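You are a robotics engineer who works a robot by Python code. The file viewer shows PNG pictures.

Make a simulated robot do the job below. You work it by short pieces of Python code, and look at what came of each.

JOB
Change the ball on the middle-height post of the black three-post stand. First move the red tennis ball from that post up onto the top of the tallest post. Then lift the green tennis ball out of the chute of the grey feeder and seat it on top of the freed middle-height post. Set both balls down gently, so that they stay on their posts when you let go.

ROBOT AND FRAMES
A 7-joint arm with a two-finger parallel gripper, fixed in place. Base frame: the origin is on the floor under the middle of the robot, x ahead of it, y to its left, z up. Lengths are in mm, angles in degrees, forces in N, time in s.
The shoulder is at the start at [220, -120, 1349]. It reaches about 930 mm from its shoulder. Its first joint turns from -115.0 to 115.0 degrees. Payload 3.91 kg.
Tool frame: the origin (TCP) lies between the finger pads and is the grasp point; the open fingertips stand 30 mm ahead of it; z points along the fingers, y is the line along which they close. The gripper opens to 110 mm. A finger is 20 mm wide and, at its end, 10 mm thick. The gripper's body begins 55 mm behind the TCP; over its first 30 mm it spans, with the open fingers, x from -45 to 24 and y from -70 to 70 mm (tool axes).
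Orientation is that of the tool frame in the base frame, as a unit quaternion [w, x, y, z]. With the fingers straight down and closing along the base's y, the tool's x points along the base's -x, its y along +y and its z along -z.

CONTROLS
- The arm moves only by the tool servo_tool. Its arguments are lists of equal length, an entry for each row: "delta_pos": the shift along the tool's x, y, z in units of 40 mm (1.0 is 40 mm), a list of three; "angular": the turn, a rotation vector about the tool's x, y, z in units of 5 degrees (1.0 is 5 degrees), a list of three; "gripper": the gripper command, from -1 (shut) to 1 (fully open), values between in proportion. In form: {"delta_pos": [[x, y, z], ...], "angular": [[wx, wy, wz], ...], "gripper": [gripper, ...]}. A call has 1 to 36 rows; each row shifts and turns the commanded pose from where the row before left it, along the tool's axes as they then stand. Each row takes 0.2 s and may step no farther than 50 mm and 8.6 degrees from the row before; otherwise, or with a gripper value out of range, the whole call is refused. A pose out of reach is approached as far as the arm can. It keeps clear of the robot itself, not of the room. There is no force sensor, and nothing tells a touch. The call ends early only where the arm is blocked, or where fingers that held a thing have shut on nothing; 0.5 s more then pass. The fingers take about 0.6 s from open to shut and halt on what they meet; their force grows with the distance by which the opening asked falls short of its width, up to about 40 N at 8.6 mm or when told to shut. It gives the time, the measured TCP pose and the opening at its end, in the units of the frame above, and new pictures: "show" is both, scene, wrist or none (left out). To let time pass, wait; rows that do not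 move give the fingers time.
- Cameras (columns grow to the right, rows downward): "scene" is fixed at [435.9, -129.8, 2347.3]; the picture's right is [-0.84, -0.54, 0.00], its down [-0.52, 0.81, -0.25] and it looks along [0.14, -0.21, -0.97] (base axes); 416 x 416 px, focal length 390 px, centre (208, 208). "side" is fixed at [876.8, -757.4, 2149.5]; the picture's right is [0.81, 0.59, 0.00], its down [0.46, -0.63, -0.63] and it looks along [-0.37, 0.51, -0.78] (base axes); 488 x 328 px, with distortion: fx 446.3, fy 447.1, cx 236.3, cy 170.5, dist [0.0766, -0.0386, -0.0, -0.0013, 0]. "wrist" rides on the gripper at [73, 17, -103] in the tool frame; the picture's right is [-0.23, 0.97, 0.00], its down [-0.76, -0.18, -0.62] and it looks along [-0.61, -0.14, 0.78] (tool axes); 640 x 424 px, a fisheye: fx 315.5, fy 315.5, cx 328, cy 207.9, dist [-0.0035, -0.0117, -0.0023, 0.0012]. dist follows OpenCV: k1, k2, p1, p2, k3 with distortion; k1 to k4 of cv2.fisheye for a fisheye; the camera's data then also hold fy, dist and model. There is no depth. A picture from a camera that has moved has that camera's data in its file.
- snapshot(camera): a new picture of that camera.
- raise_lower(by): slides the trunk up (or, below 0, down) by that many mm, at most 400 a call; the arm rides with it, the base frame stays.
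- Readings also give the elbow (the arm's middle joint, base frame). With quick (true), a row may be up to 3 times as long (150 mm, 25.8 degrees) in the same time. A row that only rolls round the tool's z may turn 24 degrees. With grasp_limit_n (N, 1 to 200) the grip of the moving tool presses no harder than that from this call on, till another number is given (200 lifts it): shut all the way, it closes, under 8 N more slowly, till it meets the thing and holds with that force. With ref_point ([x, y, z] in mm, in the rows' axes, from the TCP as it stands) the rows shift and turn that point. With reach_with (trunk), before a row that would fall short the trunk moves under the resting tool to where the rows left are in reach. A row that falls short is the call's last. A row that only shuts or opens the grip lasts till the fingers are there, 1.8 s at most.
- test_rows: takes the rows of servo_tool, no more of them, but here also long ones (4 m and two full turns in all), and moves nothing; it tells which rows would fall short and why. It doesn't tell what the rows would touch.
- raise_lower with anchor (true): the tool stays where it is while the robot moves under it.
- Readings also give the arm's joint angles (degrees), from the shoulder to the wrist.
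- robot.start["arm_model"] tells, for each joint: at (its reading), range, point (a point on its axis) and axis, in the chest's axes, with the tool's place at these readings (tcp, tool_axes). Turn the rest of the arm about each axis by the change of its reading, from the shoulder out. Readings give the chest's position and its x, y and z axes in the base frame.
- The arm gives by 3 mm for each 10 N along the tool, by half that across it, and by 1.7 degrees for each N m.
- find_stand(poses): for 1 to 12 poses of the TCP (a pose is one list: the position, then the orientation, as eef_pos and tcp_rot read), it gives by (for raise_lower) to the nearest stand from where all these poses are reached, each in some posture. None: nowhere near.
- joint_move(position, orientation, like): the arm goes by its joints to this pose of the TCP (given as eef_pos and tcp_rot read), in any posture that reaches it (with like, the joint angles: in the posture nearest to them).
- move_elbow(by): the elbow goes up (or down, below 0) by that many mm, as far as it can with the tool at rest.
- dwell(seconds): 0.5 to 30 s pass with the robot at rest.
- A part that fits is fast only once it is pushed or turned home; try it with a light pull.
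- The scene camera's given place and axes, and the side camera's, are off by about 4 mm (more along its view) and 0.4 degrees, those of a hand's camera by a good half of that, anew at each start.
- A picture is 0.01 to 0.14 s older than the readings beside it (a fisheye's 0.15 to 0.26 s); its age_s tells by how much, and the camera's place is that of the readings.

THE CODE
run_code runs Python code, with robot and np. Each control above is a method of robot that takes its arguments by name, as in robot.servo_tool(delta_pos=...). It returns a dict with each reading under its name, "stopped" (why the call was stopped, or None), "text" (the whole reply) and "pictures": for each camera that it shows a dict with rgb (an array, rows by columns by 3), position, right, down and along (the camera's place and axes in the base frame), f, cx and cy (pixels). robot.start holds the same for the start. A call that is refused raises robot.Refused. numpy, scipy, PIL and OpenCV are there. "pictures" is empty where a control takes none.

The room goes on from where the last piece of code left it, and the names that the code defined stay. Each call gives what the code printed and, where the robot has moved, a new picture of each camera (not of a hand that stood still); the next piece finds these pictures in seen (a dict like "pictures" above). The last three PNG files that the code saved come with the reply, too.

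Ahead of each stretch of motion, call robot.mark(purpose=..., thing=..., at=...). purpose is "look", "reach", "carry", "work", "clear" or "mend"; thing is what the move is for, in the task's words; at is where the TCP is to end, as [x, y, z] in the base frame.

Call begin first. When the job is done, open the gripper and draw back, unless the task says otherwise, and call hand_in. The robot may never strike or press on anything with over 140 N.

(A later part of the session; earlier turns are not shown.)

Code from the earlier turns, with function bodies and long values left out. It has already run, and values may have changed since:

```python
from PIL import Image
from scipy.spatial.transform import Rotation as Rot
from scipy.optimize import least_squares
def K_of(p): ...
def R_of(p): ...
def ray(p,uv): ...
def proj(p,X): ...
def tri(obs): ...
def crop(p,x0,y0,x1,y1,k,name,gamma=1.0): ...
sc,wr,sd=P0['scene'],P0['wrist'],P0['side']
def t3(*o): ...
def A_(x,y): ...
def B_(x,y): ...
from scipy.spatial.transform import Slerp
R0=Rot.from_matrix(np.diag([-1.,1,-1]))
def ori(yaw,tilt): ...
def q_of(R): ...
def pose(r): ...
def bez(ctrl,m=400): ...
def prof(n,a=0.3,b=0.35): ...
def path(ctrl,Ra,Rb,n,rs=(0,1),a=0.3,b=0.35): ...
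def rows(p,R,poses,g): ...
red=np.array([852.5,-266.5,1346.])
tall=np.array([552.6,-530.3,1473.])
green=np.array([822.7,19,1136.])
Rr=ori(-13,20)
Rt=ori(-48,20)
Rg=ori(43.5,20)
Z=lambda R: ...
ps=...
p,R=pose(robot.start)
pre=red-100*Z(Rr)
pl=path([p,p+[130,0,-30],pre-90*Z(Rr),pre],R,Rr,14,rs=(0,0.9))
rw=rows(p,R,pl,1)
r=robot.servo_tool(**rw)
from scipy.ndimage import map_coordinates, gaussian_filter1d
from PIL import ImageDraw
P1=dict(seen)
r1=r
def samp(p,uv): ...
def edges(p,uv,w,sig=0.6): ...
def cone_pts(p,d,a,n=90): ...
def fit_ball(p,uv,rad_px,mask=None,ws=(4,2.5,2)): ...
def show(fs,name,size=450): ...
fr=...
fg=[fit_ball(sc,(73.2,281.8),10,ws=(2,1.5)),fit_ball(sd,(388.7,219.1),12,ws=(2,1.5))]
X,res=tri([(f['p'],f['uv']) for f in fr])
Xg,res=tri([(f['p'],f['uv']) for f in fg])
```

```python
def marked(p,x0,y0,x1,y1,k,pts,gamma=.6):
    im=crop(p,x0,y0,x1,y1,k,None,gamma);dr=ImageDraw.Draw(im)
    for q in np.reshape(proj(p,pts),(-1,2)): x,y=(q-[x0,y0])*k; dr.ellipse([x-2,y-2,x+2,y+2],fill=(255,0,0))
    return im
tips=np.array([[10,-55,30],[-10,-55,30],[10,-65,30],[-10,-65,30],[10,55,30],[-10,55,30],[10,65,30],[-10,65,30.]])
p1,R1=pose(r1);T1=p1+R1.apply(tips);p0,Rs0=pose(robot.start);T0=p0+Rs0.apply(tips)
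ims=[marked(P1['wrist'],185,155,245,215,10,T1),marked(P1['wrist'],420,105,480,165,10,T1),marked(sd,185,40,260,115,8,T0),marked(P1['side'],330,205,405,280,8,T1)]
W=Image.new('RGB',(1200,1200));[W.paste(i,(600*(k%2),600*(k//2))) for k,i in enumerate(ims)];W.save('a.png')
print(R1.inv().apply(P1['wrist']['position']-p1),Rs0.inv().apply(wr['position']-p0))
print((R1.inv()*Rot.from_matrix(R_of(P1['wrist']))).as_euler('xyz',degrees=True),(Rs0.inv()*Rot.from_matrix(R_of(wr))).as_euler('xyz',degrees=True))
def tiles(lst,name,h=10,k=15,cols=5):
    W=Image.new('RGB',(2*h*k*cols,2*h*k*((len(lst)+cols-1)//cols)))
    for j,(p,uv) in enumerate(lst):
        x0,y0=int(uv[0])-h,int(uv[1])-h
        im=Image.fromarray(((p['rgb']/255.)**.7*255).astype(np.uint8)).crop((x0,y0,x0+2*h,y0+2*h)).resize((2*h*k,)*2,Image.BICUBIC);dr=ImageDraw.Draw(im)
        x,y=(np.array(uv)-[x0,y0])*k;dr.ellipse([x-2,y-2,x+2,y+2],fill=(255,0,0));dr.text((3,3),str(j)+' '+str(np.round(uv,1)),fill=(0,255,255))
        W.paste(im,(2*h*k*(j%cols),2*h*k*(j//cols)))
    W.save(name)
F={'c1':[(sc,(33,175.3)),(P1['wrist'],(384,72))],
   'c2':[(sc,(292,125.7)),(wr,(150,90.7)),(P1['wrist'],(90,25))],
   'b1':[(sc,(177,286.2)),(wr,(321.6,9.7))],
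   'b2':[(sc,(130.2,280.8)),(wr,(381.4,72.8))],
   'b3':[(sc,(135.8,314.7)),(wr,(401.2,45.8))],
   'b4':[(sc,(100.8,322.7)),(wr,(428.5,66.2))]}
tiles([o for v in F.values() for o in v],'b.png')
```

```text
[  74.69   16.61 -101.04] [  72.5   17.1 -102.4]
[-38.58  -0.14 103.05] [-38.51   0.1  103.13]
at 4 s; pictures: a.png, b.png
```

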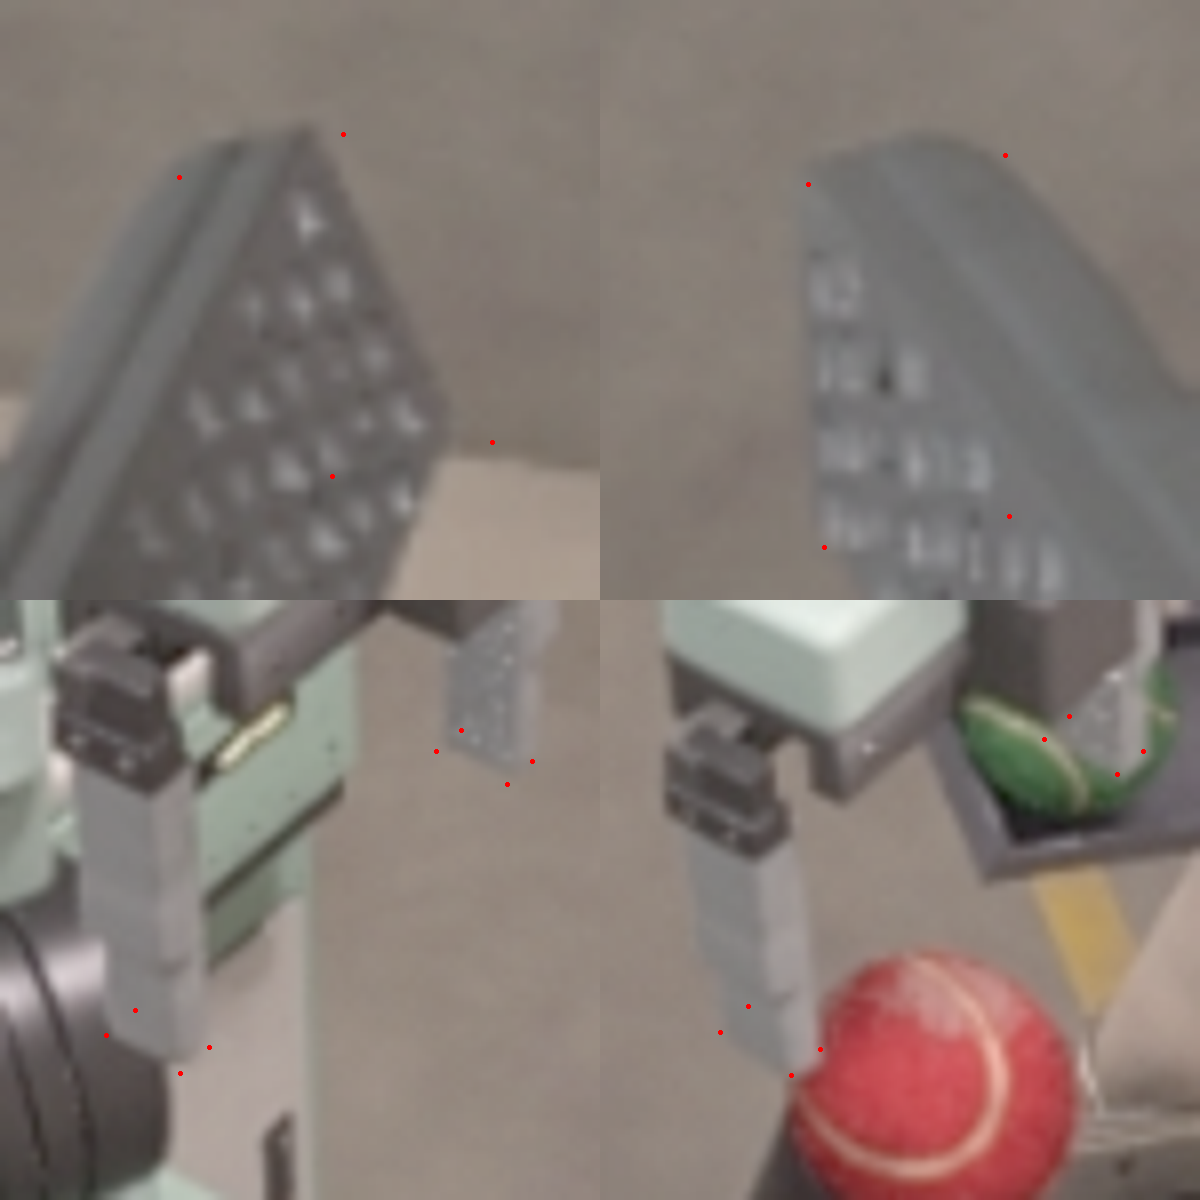

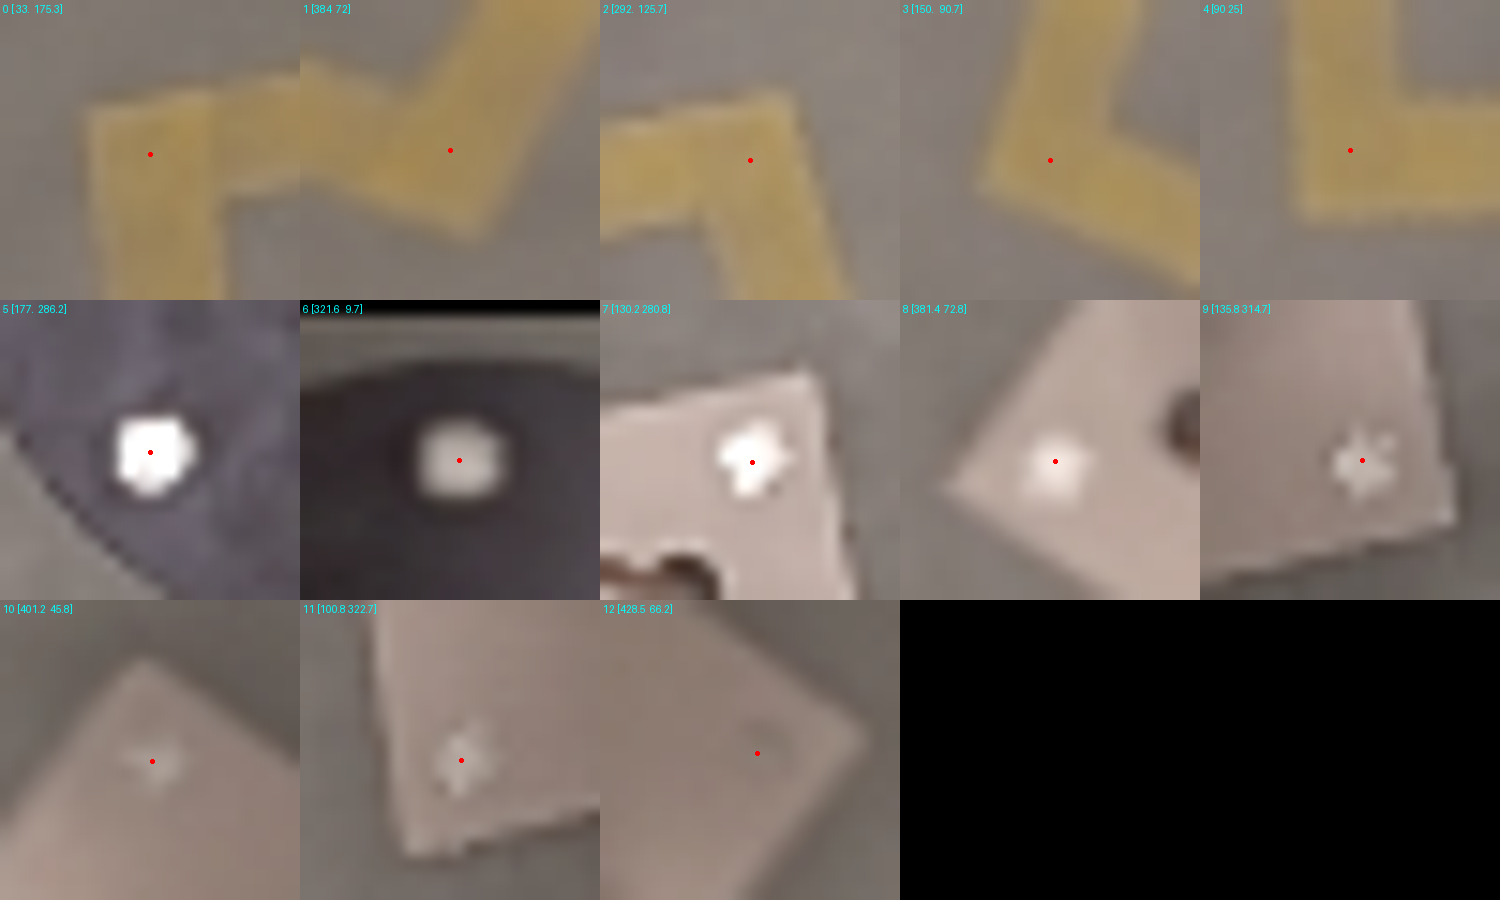

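```python
sn=robot.snapshot(camera='wrist');print(sn['text']);print(sn['pictures']['wrist']['position'],P1['wrist']['position'])
def ring_pts(c,r,n=90):
    t=np.arange(n)*2*np.pi/n;return np.array(c)+r*np.c_[np.cos(t),np.sin(t),0*t]
def fit_ring(p,uv,z,r,mask=None,ws=(1.5,1.2),sig=.5):
    hit=lambda E:(lambda D:p['position']+D*((z-p['position'][2])/D[:,2])[:,None])(np.reshape(ray(p,E),(-1,3)))
    c=hit([uv])[0]
    for w in ws:
        E,g=edges(p,proj(p,ring_pts(c,r)),w,sig)
        if mask is not None:E=E[mask(E)]
        H=hit(E);o=least_squares(lambda x:np.linalg.norm(H[:,:2]-x[:2],axis=1)-x[2],np.r_[c[:2],r],loss='cauchy',f_scale=.5)
        c=np.r_[o.x[:2],z];r=o.x[2]
    return dict(uv=proj(p,c),c=c,r=r,a=np.arcsin(r/np.linalg.norm(c-p['position'])),E=E,C=proj(p,ring_pts(c,r)),p=p,mad=np.median(abs(o.fun)))
ft=[fit_ring(sc,(254.5,140.4),1475,26),fit_ring(sd,(158,251.4),1475,26),fit_ring(wr,(133.3,183.6),1475,26)]
fsht=[fit_ring(sc,(199.6,309),1176,26),fit_ring(sd,(245.3,179),1176,26)]
show(ft+fsht,'a.png')
for f in ft+fsht:print(f['uv'],f['c'],f['r'])
camT=np.array([72.5,17.1,-102.4]);camR=Rs0.inv()*Rot.from_matrix(R_of(wr))
def tool_of(p):
    R=Rot.from_matrix(R_of(p))*camR.inv();return p['position']-R.apply(camT),R
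print(tool_of(P1['wrist'])[0],tool_of(sn['pictures']['wrist'])[0])
def adj(p,x):
    M=R_of(p);q=dict(p);q['position']=p['position']+M@x[:3];M=M@Rot.from_rotvec(np.radians(x[3:])).as_matrix()
    q['right'],q['down'],q['along']=M.T;return q
kind=lambda p:{None:0,'radial':1,'fisheye':2}[p.get('model')]
F={'c1':[(sc,(33.2,175.3)),(P1['wrist'],(383.7,73))],
   'c2':[(sc,(291.8,124.7)),(wr,(149.6,90.7)),(P1['wrist'],(90,25.7))],
   'b1':[(sc,(177.2,286.3)),(wr,(321.7,9.7))],
   'b2':[(sc,(130.2,280.5)),(wr,(381.4,73.1))],
   'b3':[(sc,(135.9,314.8)),(wr,(401.4,45.9))]}
F['red']=[(f['p'],f['uv']) for f in fr];F['green']=[(f['p'],f['uv']) for f in fg];F['tall']=[(f['p'],f['uv']) for f in ft];F['short']=[(f['p'],f['uv']) for f in fsht]
pa,Ra=tool_of(P1['wrist']);T1=pa+Ra.apply(tips)
KN=[(wr,T0[0],(216,167.3),1.),(wr,T0[1],(230.3,196),1.),(wr,T0[4],(440.2,121.5),1.),(sd,T0[5],(185+511/8,40+171/8),.7),(sd,T0[3],(185+180/8,40+466/8),.8),(sd,T0[4],(185+444/8,40+142/8),.7),(sd,T1[5],(330+522/8,205+171/8),.8)]
SZ=[('red',f['p'],f['a'],0) for f in fr]+[('green',f['p'],f['a'],1) for f in fg]
def BA(verbose=True):
    names=list(F);X0=np.array([tri(F[n])[0] for n in names])
    wl=[]
    for v in F.values():
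        for p,_ in v:
            if kind(p)==2 and not any(p is w for w in wl): wl.append(p)
    nw=len(wl)
    def un(x): return x[:18].reshape(3,6),x[18:21],x[21:21+6*nw].reshape(nw,6),x[21+6*nw:].reshape(-1,3)
    def cam(p,C,Wd):
        e=C[kind(p)].copy()
        for j,w in enumerate(wl):
            if p is w:e+=Wd[j]
        return adj(p,e)
    def f(x):
        C,rad,Wd,X=un(x);o=[C[0]/[3,3,6,.3,.3,.3],C[1]/[3,3,6,.3,.3,.3],C[2]/[1.7,1.7,3,.2,.2,.2],(rad-[33.3,33.3,26])/[.6,.6,2],(Wd/[.5,.5,.5,.1,.1,.1]).ravel()]
        for n,P in zip(names,X):
            for p,uv in F[n]: o.append((proj(cam(p,C,Wd),P)-uv)/.4)
            if n[0]=='c':o.append([P[2]/1.])
        for p,P,uv,s in KN:o.append((proj(adj(p,C[kind(p)]),P)-uv)/s)
        for n,p,a,i in SZ:o.append([(np.arcsin(rad[i]/np.linalg.norm(X[names.index(n)]-cam(p,C,Wd)['position']))-a)*p['f']/.3])
        return np.concatenate(o)
    o=least_squares(f,np.r_[np.zeros(18),33.3,33.3,26,np.zeros(6*nw),X0.ravel()],loss='soft_l1')
    C,rad,Wd,X=un(o.x);S=un(np.sqrt(np.diag(np.linalg.inv(o.jac.T@o.jac))))[3]
    if verbose:
        print('cost',o.cost,'maxres',abs(o.fun).max());print(C,rad)
        for n,P,s in zip(names,X,S):print(n,P,s)
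    return C,rad,dict(zip(names,X))
C,rad,XX=BA()
```

```text
taken
[ 721.2 -219.7 1511.5] [ 721.2 -219.7 1511.5]
[254.75 140.23] [ 554.97 -524.88 1475.  ] 27.196221051813527
[157.84 251.11] [ 549.53 -533.87 1475.  ] 26.280110126303807
[132.69 184.16] [ 553.12 -535.43 1475.  ] 26.556058043627832
[199.67 308.77] [ 457.76 -119.04 1176.  ] 28.147732676261715
[245.37 178.78] [ 447.6  -126.32 1176.  ] 27.35480706169984
[ 817.65 -259.18 1439.58] [ 817.65 -259.18 1439.58]
cost 2927.519818881688 maxres 2166.552719453284
[[-0.97 -1.83  6.93  0.31  0.62 -0.23]
 [-0.28  0.82  5.39 -0.04 -0.03 -0.04]
 [ 0.14 -1.16  1.64  0.18 -0.14 -0.1 ]] [33.12 33.35 26.  ]
c1 [1796.76 -251.88    0.02] [5.93 4.9  1.  ]
c2 [  602.32 -1451.       0.02] [5.27 6.6  1.  ]
b1 [157296.09 -39711.83 411101.09] [3.61e+09 9.09e+08 9.41e+09]
b2 [895.71 -51.89  25.28] [11.27  5.36 47.07]
b3 [759.71  89.75   1.61] [ 8.59  8.7  50.43]
red [ 847.33 -272.97 1349.84] [1.2  0.82 1.49]
green [ 815.59    6.22 1142.92] [1.72 2.32 4.16]
tall [ 550.84 -534.26 1475.64] [0.98 1.31 1.49]
short [ 452.15 -134.24 1185.1 ] [1.69 2.02 4.03]
at 4 s; pictures: a.png
```

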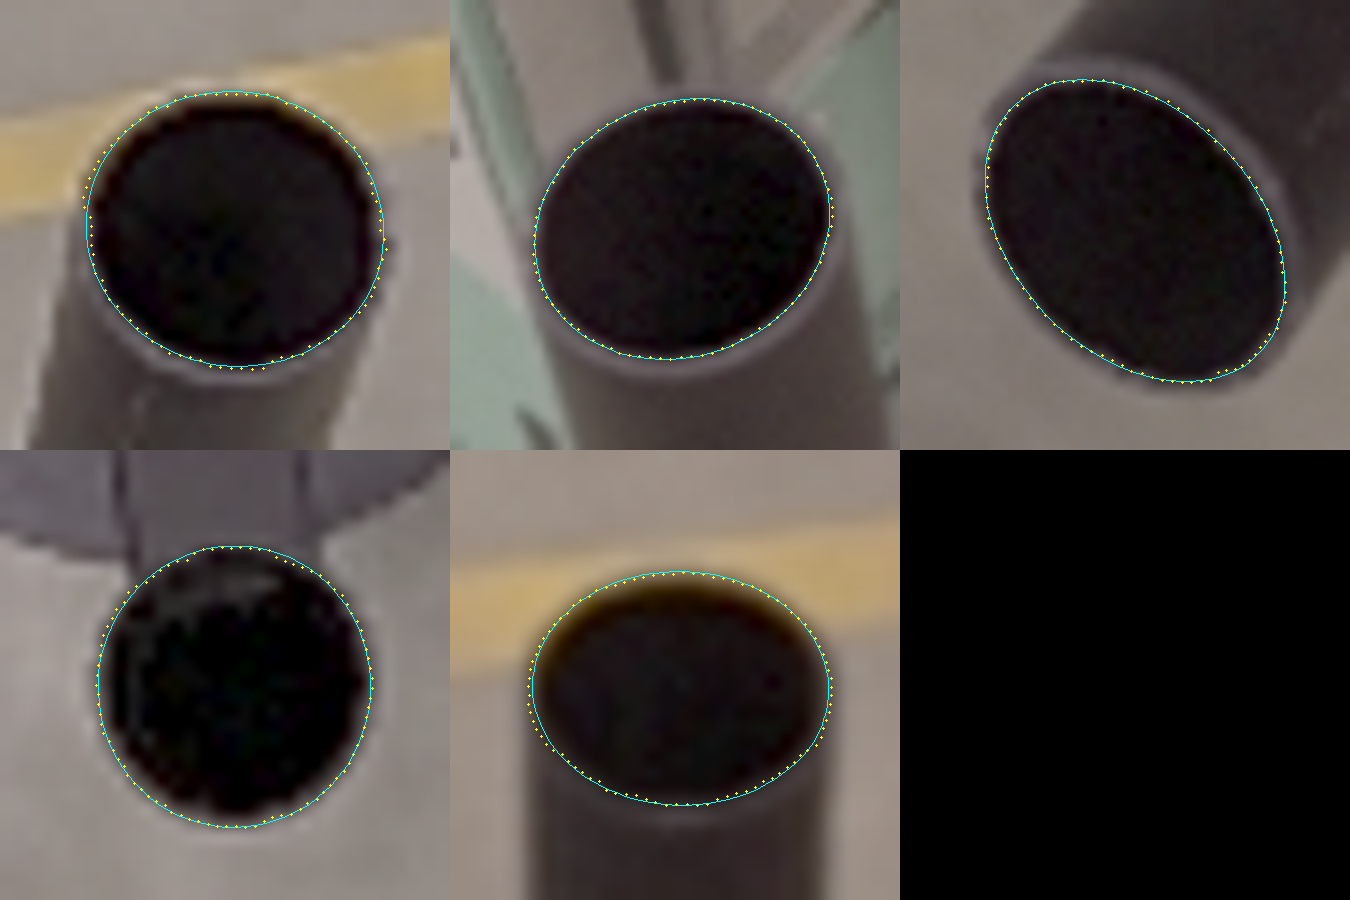

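```python
F.pop('b1')
C,rad,XX=BA()
print(Ra.inv().apply(XX['red']-pa), R1.inv().apply(XX['red']-p1))
print({k:v for k,v in sn.items() if k!='pictures'})
```

```text
cost 9.43179731698268 maxres 2.2175739029354133
[[ 2.04  0.4   7.25  0.4   0.47 -0.2 ]
 [-0.67  0.69  5.46 -0.04 -0.   -0.02]
 [ 0.09 -0.99  1.68  0.22 -0.13 -0.07]] [33.12 33.36 26.  ]
c1 [1800.63 -251.37   -0.02] [5.67 4.71 1.  ]
c2 [  602.51 -1449.97    -0.02] [4.84 6.01 1.  ]
b2 [905.66 -48.45 -13.26] [10.8  5.1 43.3]
b3 [765.    93.92 -22.86] [ 7.88  7.24 42.41]
red [ 847.33 -272.99 1349.91] [1.18 0.81 1.48]
green [ 815.79    6.62 1142.59] [1.71 2.28 4.11]
tall [ 550.57 -534.12 1475.61] [0.94 1.29 1.4 ]
short [ 452.16 -133.95 1184.95] [1.61 1.93 3.92]
[ 0.12 -6.7  95.22] [ 2.25 -7.98 96.46]
{'stopped': None, 'text': 'taken', 'taken': ''}
at 4 s; pictures: none, as the robot has not moved
```

```python
red=XX['red'].copy()
fl=lambda v:[float(x) for x in v]
gp=red-13*Z(Rr)
pl=path([pre,gp-45*Z(Rr),gp],Rr,Rr,6,a=.3,b=.6)
pl+= [pl[-1]]*2
rw=rows(pre,Rr,pl,[1,.9,.75,.6,.6,.6,.6,-1])
robot.mark(purpose='reach',thing='red tennis ball',at=fl(gp))
r=robot.servo_tool(**rw,grasp_limit_n=15)
print(gp,r['text'])
```

```text
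rows 8 max step 20.1 max turn 0.0
[ 842.99 -271.99 1362.13] t: 7.8
eef_pos: [841.9, -272.2, 1363.5]
tcp_rot: [0.171, 0.112, 0.979, -0.018]
gripper_width: 60.7
joint angles: [15.3, 33.2, 2.5, 78.5, -1.6, 48.4, 0.5]
elbow: [453.2, -182.2, 1648.2]
joints allow a turn about the tool's z of: [200.0, -200.0]
trunk travel left (down, up): [-924.0, 66.0]
chest position: [222.9, -0.2, 1348.2]
chest axes: [[1.0, 0.0, -0.0012], [0.0, 1.0, 0.0007], [0.0012, -0.0007, 1.0]]
at 8 s; pictures: scene, wrist, side
```

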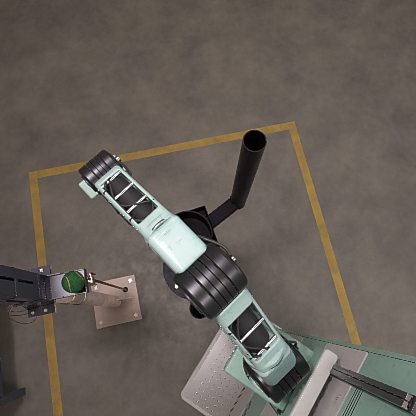

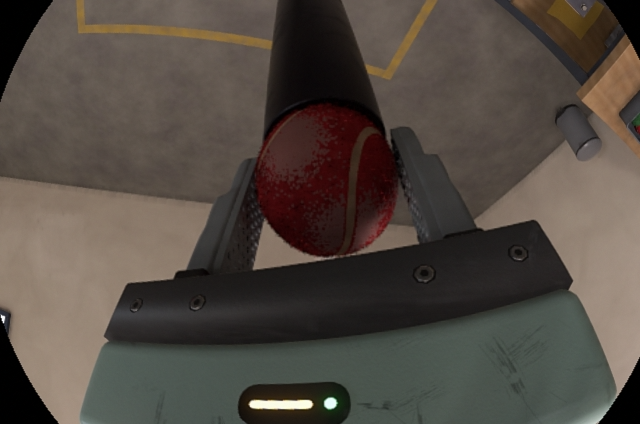

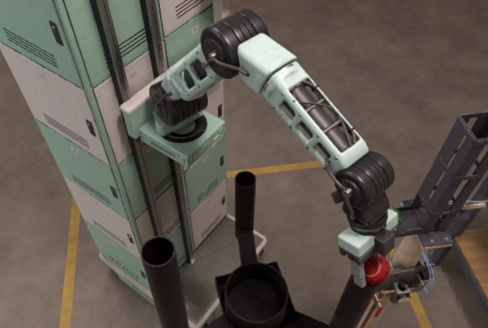

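```python
P2=dict(seen);r2=r
f2=fit_ball(P2['wrist'],(328,179),74,ws=(6,4,3))
show([f2],'a.png',900)
w=adj(P2['wrist'],C[2]);Xb=w['position']+ray(w,f2['uv'])*rad[0]/np.sin(f2['a'])
p2,R2=tool_of(P2['wrist']);print(Xb,f2['mad'],p2,R2.inv().apply(Xb-p2), np.degrees((Rr.inv()*R2).as_rotvec()), np.degrees((Rr.inv()*pose(r2)[1]).as_rotvec()))
off=R2.inv().apply(Xb-p2)
tall=XX['tall'].copy()
hov=tall+[0,0,21+45]-Rt.apply(off)
p,R=pose(r2)
pl=path([p,p+[0,0,130],p+[-30,-50,250],hov+[90,50,90],hov+[0,0,60],hov],R,Rt,19,rs=(.1,.9))
rw=rows(p,R,pl,-1)
print(np.array([x for x,_ in pl]));print(robot.test_rows(**rw)['text'])
```

```text
[ 850.73 -272.21 1348.44] 0.974899351648767 [ 842.42 -270.47 1362.92] [-3.1   0.17 16.5 ] [-0.01  0.25  0.07] [-0.16  0.2   0.08]
rows 19 max step 38.3 max turn 3.0
[[ 841.88 -272.23 1368.77]
 [ 841.56 -272.73 1384.17]
 [ 840.05 -274.83 1408.41]
 [ 835.84 -280.18 1439.17]
 [ 827.2  -290.22 1472.91]
 [ 813.42 -305.08 1505.35]
 [ 795.25 -323.54 1533.58]
 [ 773.54 -344.55 1557.17]
 [ 749.14 -367.17 1576.23]
 [ 722.76 -390.72 1591.04]
 [ 694.88 -414.73 1601.85]
 [ 665.86 -438.83 1608.75]
 [ 636.   -462.69 1611.51]
 [ 606.72 -485.11 1609.5 ]
 [ 580.32 -504.33 1602.18]
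 [ 559.68 -518.49 1589.4 ]
 [ 548.1  -525.88 1573.29]
 [ 544.93 -527.76 1560.57]
 [ 544.72 -527.88 1556.05]]
every row is in reach
at 8 s; pictures: scene, wrist, side, a.png
```

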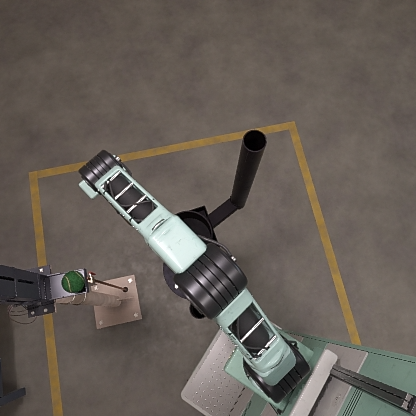

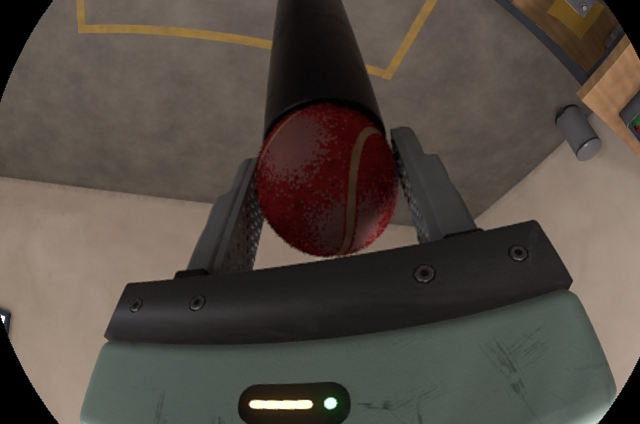

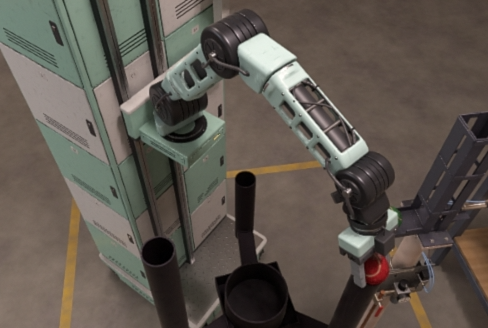

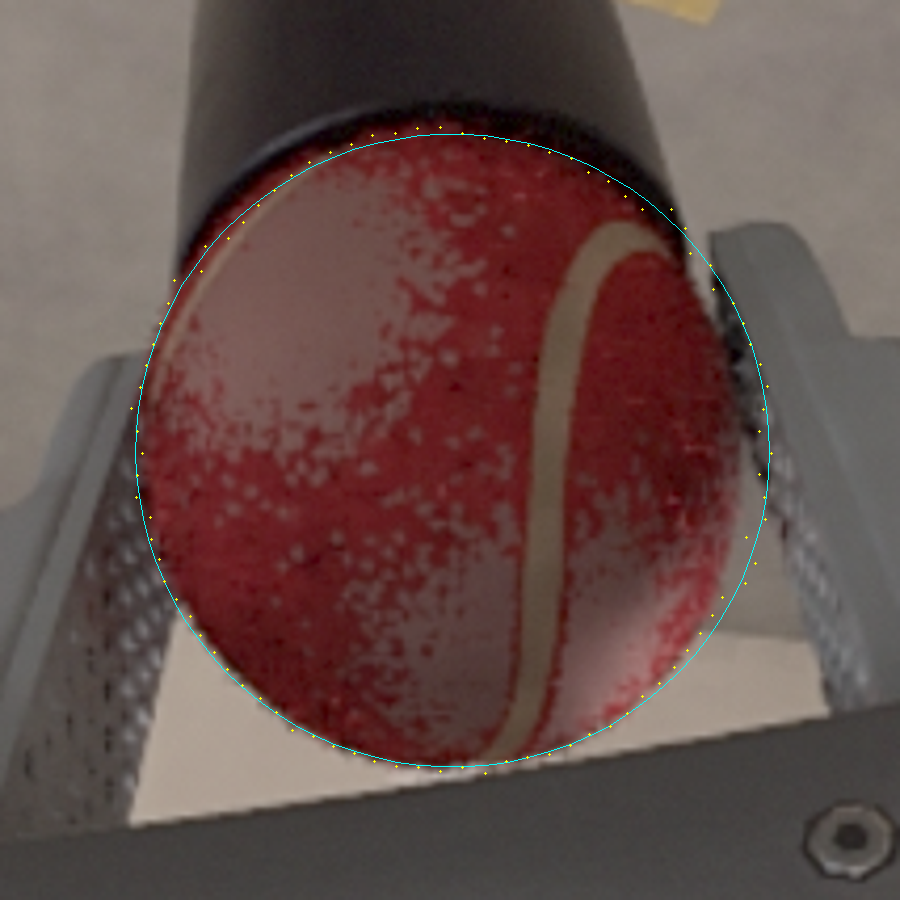

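```python
off=np.array([-1,0,14.5])
hov=tall+[0,0,21+42]-Rt.apply(off)
p=np.array([842.4,-271.6,1362.8])
pl=path([p,p+[0,0,110],p+[-40,-55,215],hov+[80,50,45],hov+[0,0,35],hov],Rr,Rt,18,rs=(.1,.9))
rw=rows(p,Rr,pl,-1)
print(np.array([x for x,_ in pl]))
robot.mark(purpose='carry',thing='red tennis ball to the top of the tallest post',at=fl(hov-[0,0,42]))
r=robot.servo_tool(**rw);print(hov,r['text'])
```

```text
rows 18 max step 37.3 max turn 3.2
[[ 842.36 -271.65 1368.21]
 [ 841.75 -272.44 1383.93]
 [ 839.07 -275.71 1408.35]
 [ 832.1  -283.59 1438.24]
 [ 819.31 -297.19 1468.98]
 [ 801.41 -315.25 1496.18]
 [ 780.02 -335.94 1518.6 ]
 [ 756.22 -358.19 1536.71]
 [ 730.74 -381.28 1551.12]
 [ 704.07 -404.8  1562.33]
 [ 676.48 -428.47 1570.67]
 [ 648.18 -452.09 1576.27]
 [ 619.86 -475.04 1578.96]
 [ 593.42 -495.74 1578.42]
 [ 570.84 -512.74 1574.41]
 [ 554.4  -524.51 1566.63]
 [ 547.21 -529.36 1556.46]
 [ 546.62 -529.74 1551.9 ]]
[ 546.62 -529.74 1551.9 ] t: 11.9
eef_pos: [544.9, -528.1, 1551.8]
tcp_rot: [0.156, 0.4, 0.9, -0.071]
gripper_width: 48.5
joint angles: [40.7, 11.4, -14.0, 80.2, 4.9, 69.0, -7.0]
elbow: [298.5, -201.3, 1715.7]
joints allow a turn about the tool's z of: [180.0, -170.0]
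trunk travel left (down, up): [-924.0, 66.0]
chest position: [222.3, -0.5, 1348.3]
chest axes: [[1.0, -0.0001, -0.0007], [0.0001, 1.0, 0.0009], [0.0007, -0.0009, 1.0]]
at 12 s; pictures: scene, wrist, side
```

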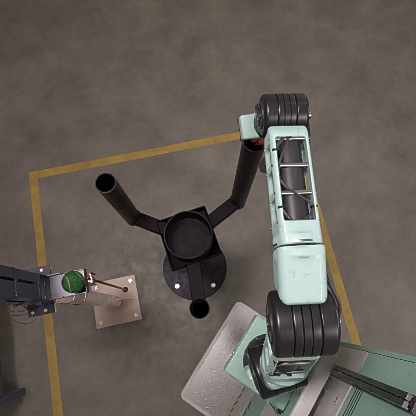

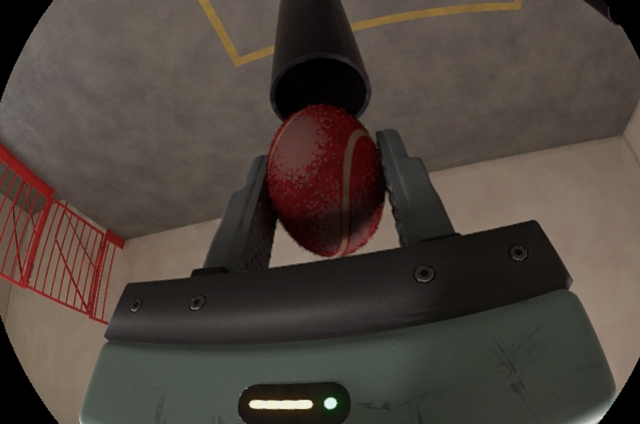

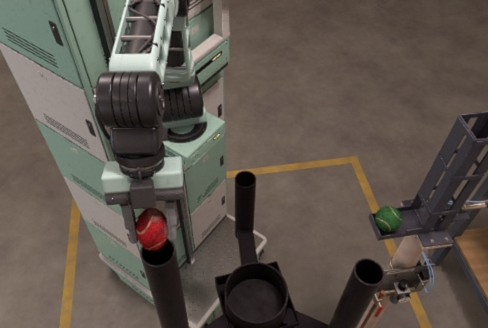

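```python
P3=dict(seen);r3=r
w3=P3['wrist']
f3=fit_ring(w3,proj(adj(w3,C[2]),tall),1475.6,26,mask=lambda E:E[:,1]<106,ws=(3,2,1.5))
fm=[fit_ring(P3['scene'],(105.5,182.5),1326,26.5),fit_ring(P3['side'],(368.5,272),1326,26.3)]
show([f3]+fm,'a.png',600)
for f in [f3]+fm:print(f['uv'],f['c'],f['r'],f['mad'])
crop(w3,250,35,410,270,5,'b.png',.5);crop(P3['side'],110,180,200,280,10,'c.png',.6)
```

```text
[320.9   96.69] [ 550.66 -533.89 1475.6 ] 26.698824428818977 0.09815831023994015
[105.39 182.59] [ 856.24 -262.28 1326.  ] 26.40550066928809 0.23563551530619264
[369.17 271.43] [ 848.76 -268.97 1326.  ] 26.34241769600616 0.1304624167843258
at 12 s; pictures: a.png, b.png, c.png
```

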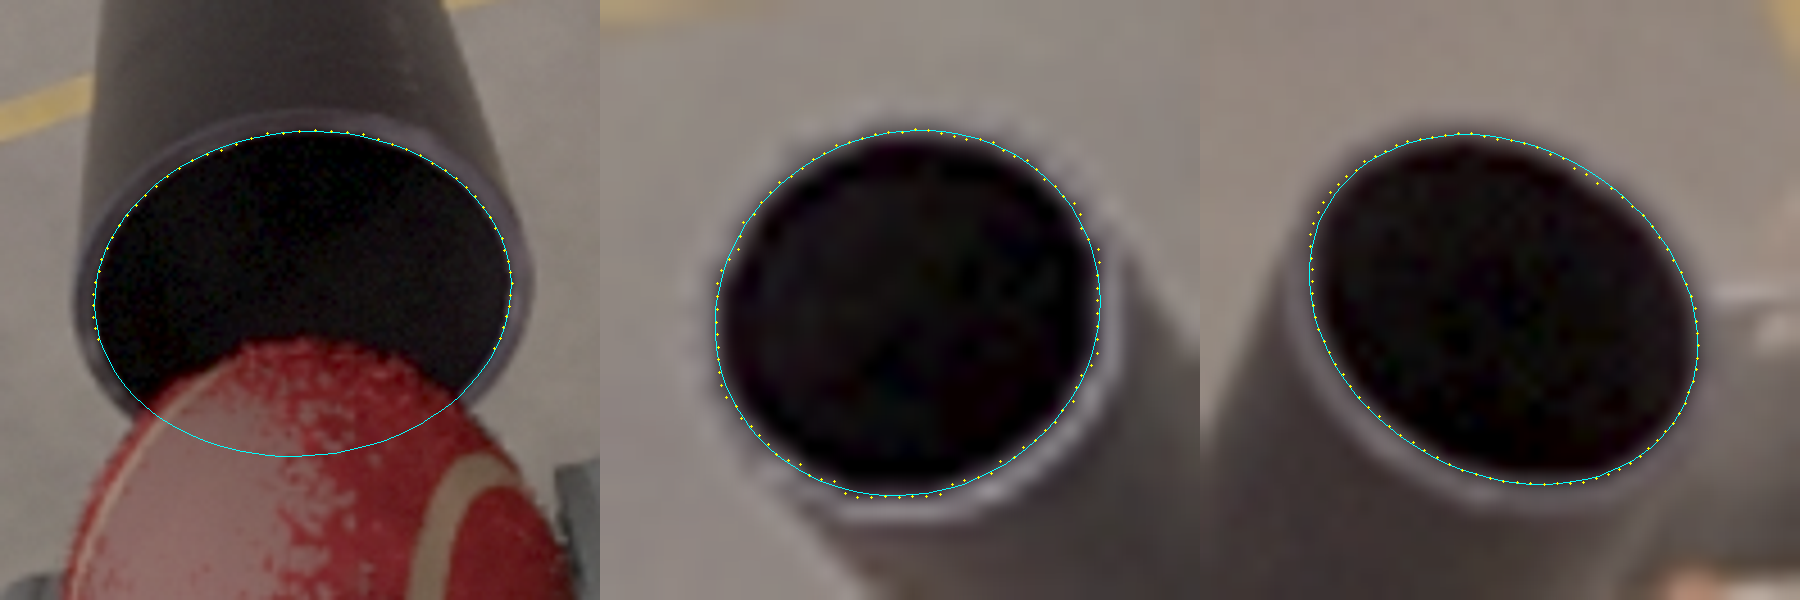

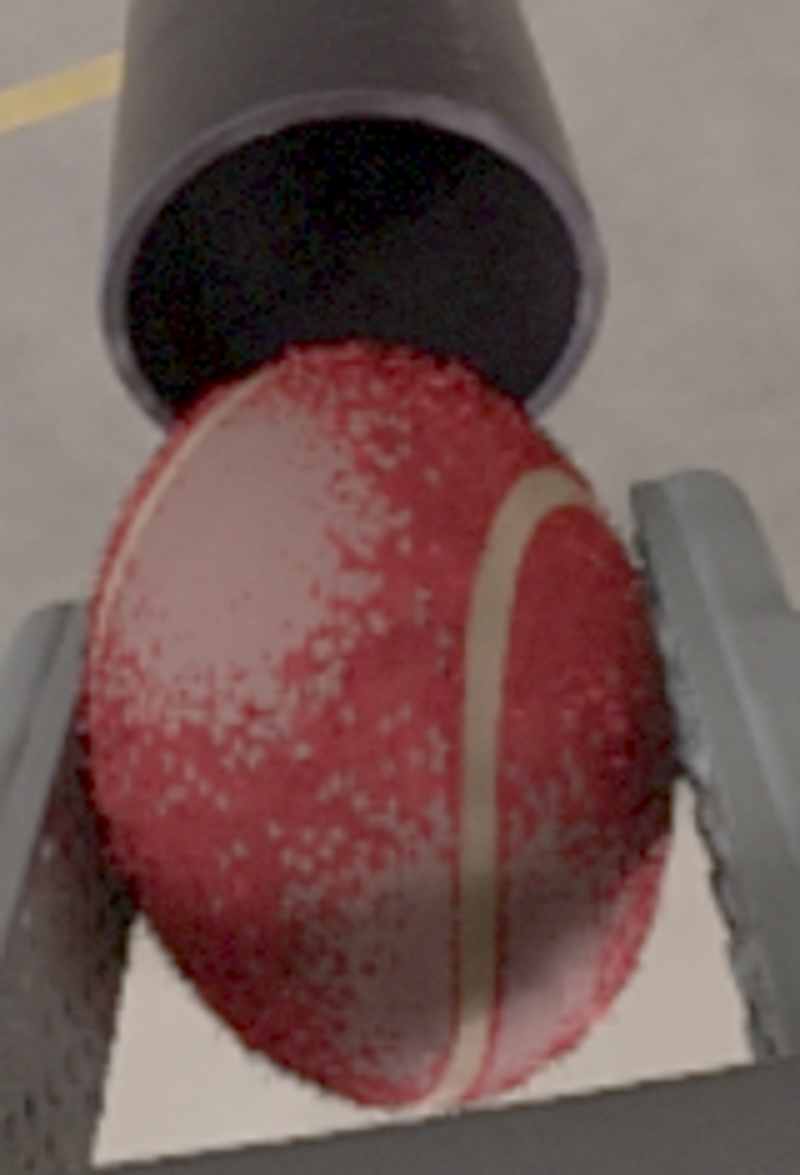

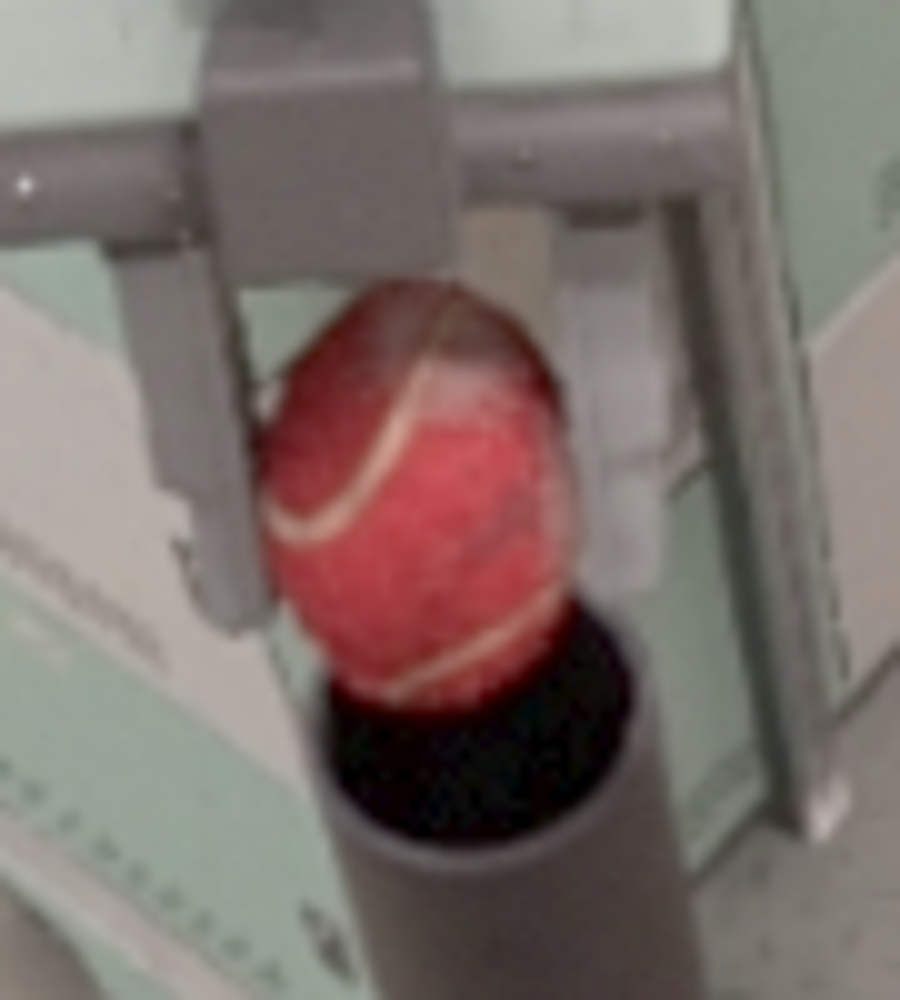

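```python
F['tall'].append((w3,f3['uv']));F['mid']=[(f['p'],f['uv']) for f in fm]
SZ+=[('tall',w3,f3['a'],2),('tall',wr,ft[2]['a'],2),('tall',sd,ft[1]['a'],2),('mid',sd,fm[1]['a'],2)]
C,rad,XX=BA()
p3,R3=tool_of(w3);print(p3,np.degrees((Rt.inv()*R3).as_rotvec()))
Xb,res=tri([(adj(w3,C[2]),(326.5,180)),(adj(sd,C[1]),(151.8,229.6))]);print(Xb,res,R3.inv().apply(Xb-p3))
print('seat height',np.sqrt(rad[0]**2-rad[2]**2),XX['red']-XX['mid'])
```

```text
cost 10.187147084412253 maxres 2.345006502489781
[[ 2.29  0.29  7.83  0.37  0.45 -0.15]
 [-1.1   0.44  6.35 -0.04  0.04  0.  ]
 [ 0.06 -0.99  1.99  0.23 -0.13 -0.  ]] [33.04 33.35 26.3 ]
c1 [1800.55 -250.6    -0.02] [5.65 4.57 1.  ]
c2 [  601.71 -1447.2     -0.02] [4.34 5.07 1.  ]
b2 [905.41 -47.14 -10.81] [10.8   4.89 42.83]
b3 [764.99  95.13 -19.93] [ 7.88  7.12 41.75]
red [ 847.09 -272.85 1350.08] [1.16 0.77 1.39]
green [ 815.8     6.98 1142.52] [1.72 2.24 4.03]
tall [ 550.15 -533.39 1475.35] [0.7  0.97 1.17]
short [ 452.19 -133.32 1184.8 ] [1.56 1.81 3.79]
mid [ 846.84 -272.86 1330.66] [1.33 1.36 2.54]
[ 544.2  -526.07 1551.75] [ 0.34  0.24 -0.14]
[ 547.32 -531.57 1538.21] [array([-1. ,  0.3]), array([0.3, 0. ])] [-1.23 -1.28 14.84]
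seat height 20.003894419184277 [ 0.25  0.01 19.42]
at 12 s; pictures: none, as the robot has not moved
```

```python
G=lambda w:w/55-1
p,R=pose(r3)
tg=p+[2.7,-2.3,-42]
pl=path([p,tg+[0,0,20],tg],Rt,Rt,7,a=.25,b=.7)
rw=rows(p,Rt,pl,[-1]*5+[G(54)]*2)
robot.mark(purpose='carry',thing='red tennis ball to the top of the tallest post',at=fl(tg))
r=robot.servo_tool(**rw);print(tg,r['text'])
```

```text
rows 7 max step 9.0 max turn 0.0
[ 547.6 -530.4 1509.8] t: 16.2
eef_pos: [548.2, -532.5, 1510.1]
tcp_rot: [0.159, 0.4, 0.9, -0.07]
gripper_width: 55.6
joint angles: [40.5, 11.9, -13.9, 86.4, 5.4, 62.1, -7.5]
elbow: [303.3, -201.7, 1713.6]
joints allow a turn about the tool's z of: [220.0, -170.0]
trunk travel left (down, up): [-924.0, 66.0]
chest position: [221.8, -1.7, 1348.5]
chest axes: [[1.0, -0.0001, -0.0006], [0.0001, 1.0, 0.001], [0.0006, -0.001, 1.0]]
at 16 s; pictures: scene, wrist, side
```

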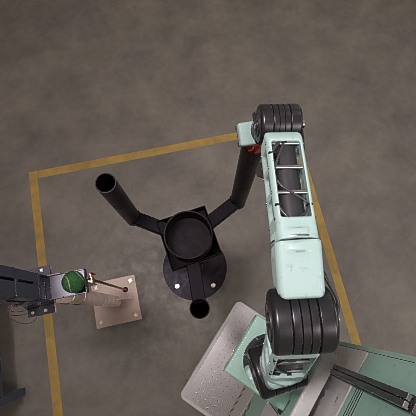

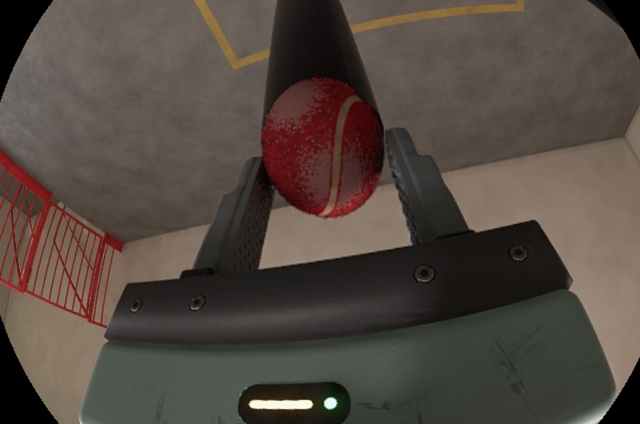

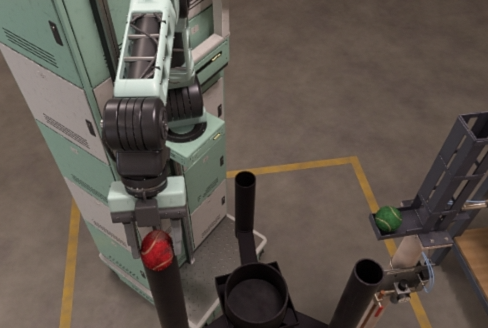

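```python
P4=dict(seen);r4=r;w4=P4['wrist']
tall=XX['tall']
a=adj(w4,C[2]);b=adj(P4['side'],C[1])
marked(a,230,35,430,260,5,ring_pts(tall,29,36),.5).save('a.png');marked(b,115,200,205,300,10,ring_pts(tall,29,24),.6).save('b.png')
print(tri([(a,(322.5,147)),(b,(157,250.5))]),tool_of(w4)[0])
sn=robot.snapshot(camera='wrist')['pictures']['wrist']
crop(sn,230,35,430,260,5,'c.png',.5);print(w4['age_s'],sn['age_s'])
```

```text
(array([ 549.6 , -534.59, 1478.59]), [array([ 0., -0.]), array([-0.,  0.])]) [ 547.03 -530.17 1510.95]
0.173 0.173
at 16 s; pictures: a.png, b.png, c.png
```

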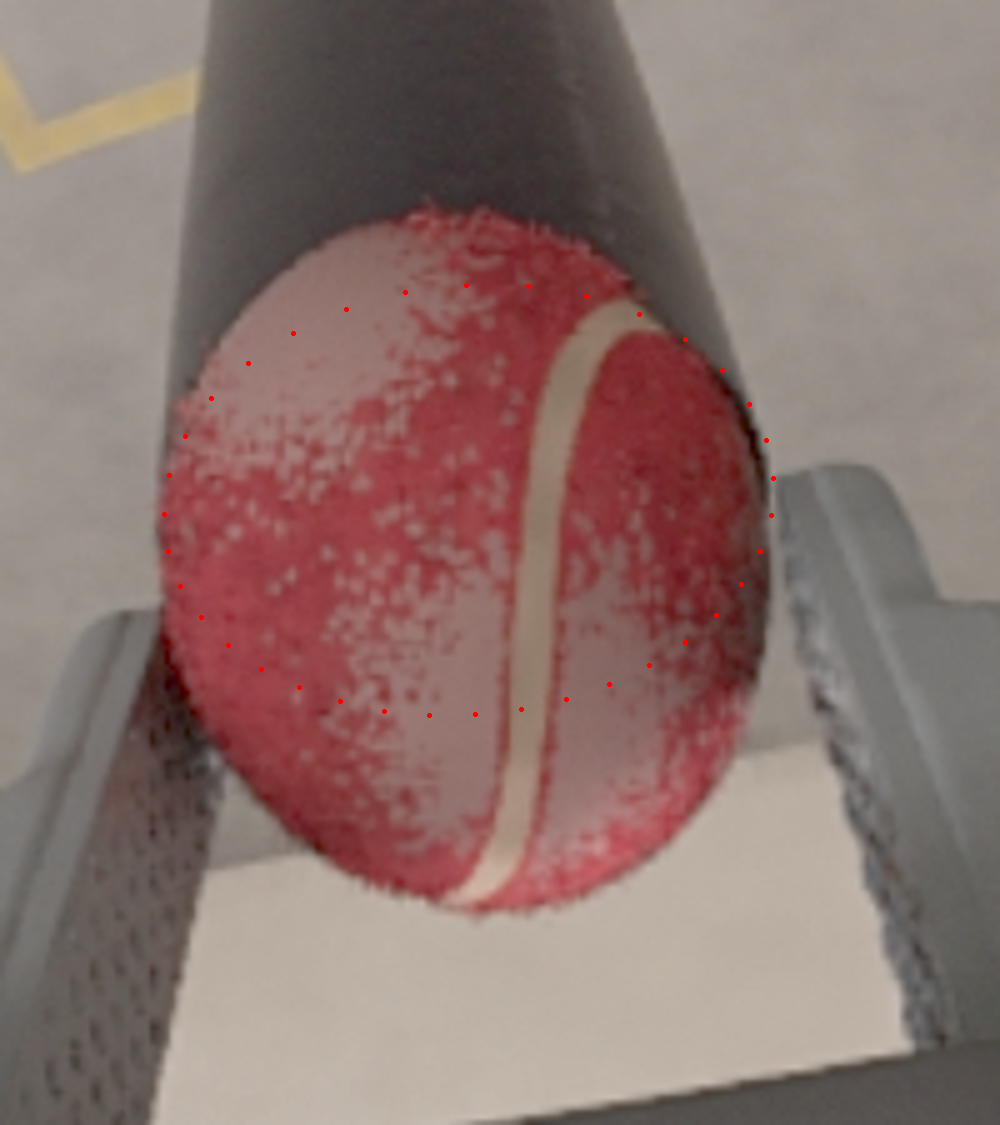

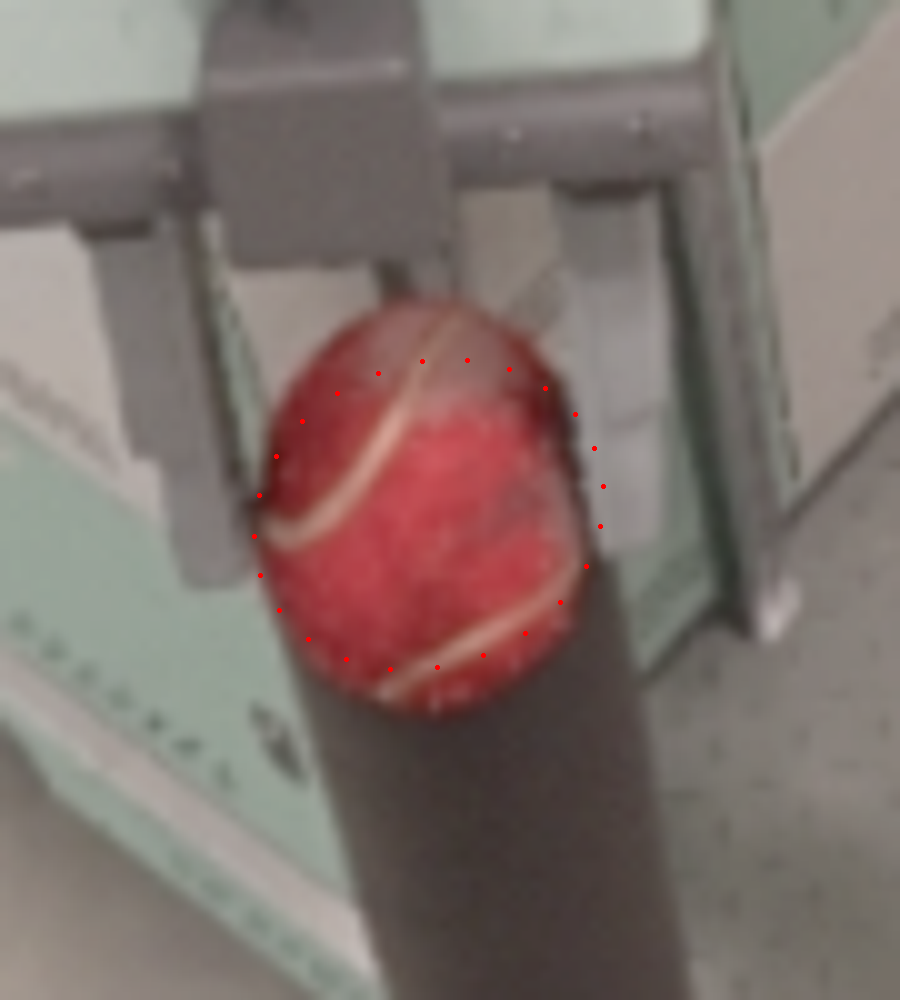

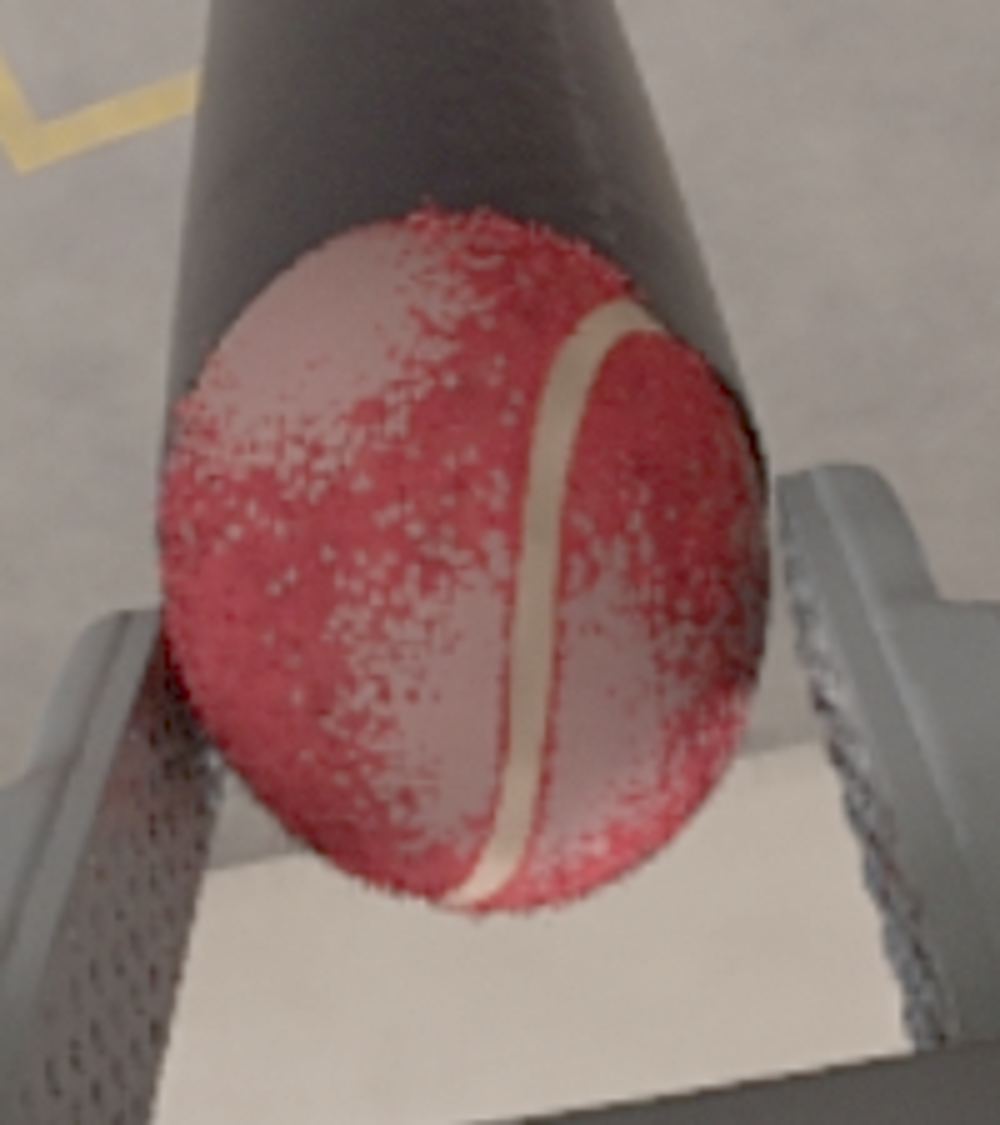

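```python
p,R=pose(r4)
tg=p+[0,0,15]
pl=path([p,tg],Rt,Rt,5,a=.4,b=.4)
rw=rows(p,Rt,pl,G(54))
robot.mark(purpose='mend',thing='red tennis ball, sunk too deep in the top of the tallest post',at=fl(tg))
r=robot.servo_tool(**rw);print(tg,r['text'])
```

```text
rows 5 max step 4.2 max turn 0.0
[ 548.2 -532.5 1525.1] t: 17.0
eef_pos: [551.1, -532.0, 1515.9]
tcp_rot: [0.157, 0.4, 0.9, -0.07]
gripper_width: 53.5
joint angles: [40.5, 12.2, -13.9, 85.3, 5.5, 63.2, -7.4]
elbow: [300.5, -204.7, 1714.9]
joints allow a turn about the tool's z of: [190.0, -170.0]
trunk travel left (down, up): [-924.0, 66.0]
chest position: [222.0, -1.6, 1348.4]
chest axes: [[1.0, 0.0001, -0.0007], [-0.0001, 1.0, 0.001], [0.0007, -0.001, 1.0]]
stopped in row 3: the held thing left the tool; the commanded pose is now the measured one
at 17 s; pictures: scene, wrist, side
```

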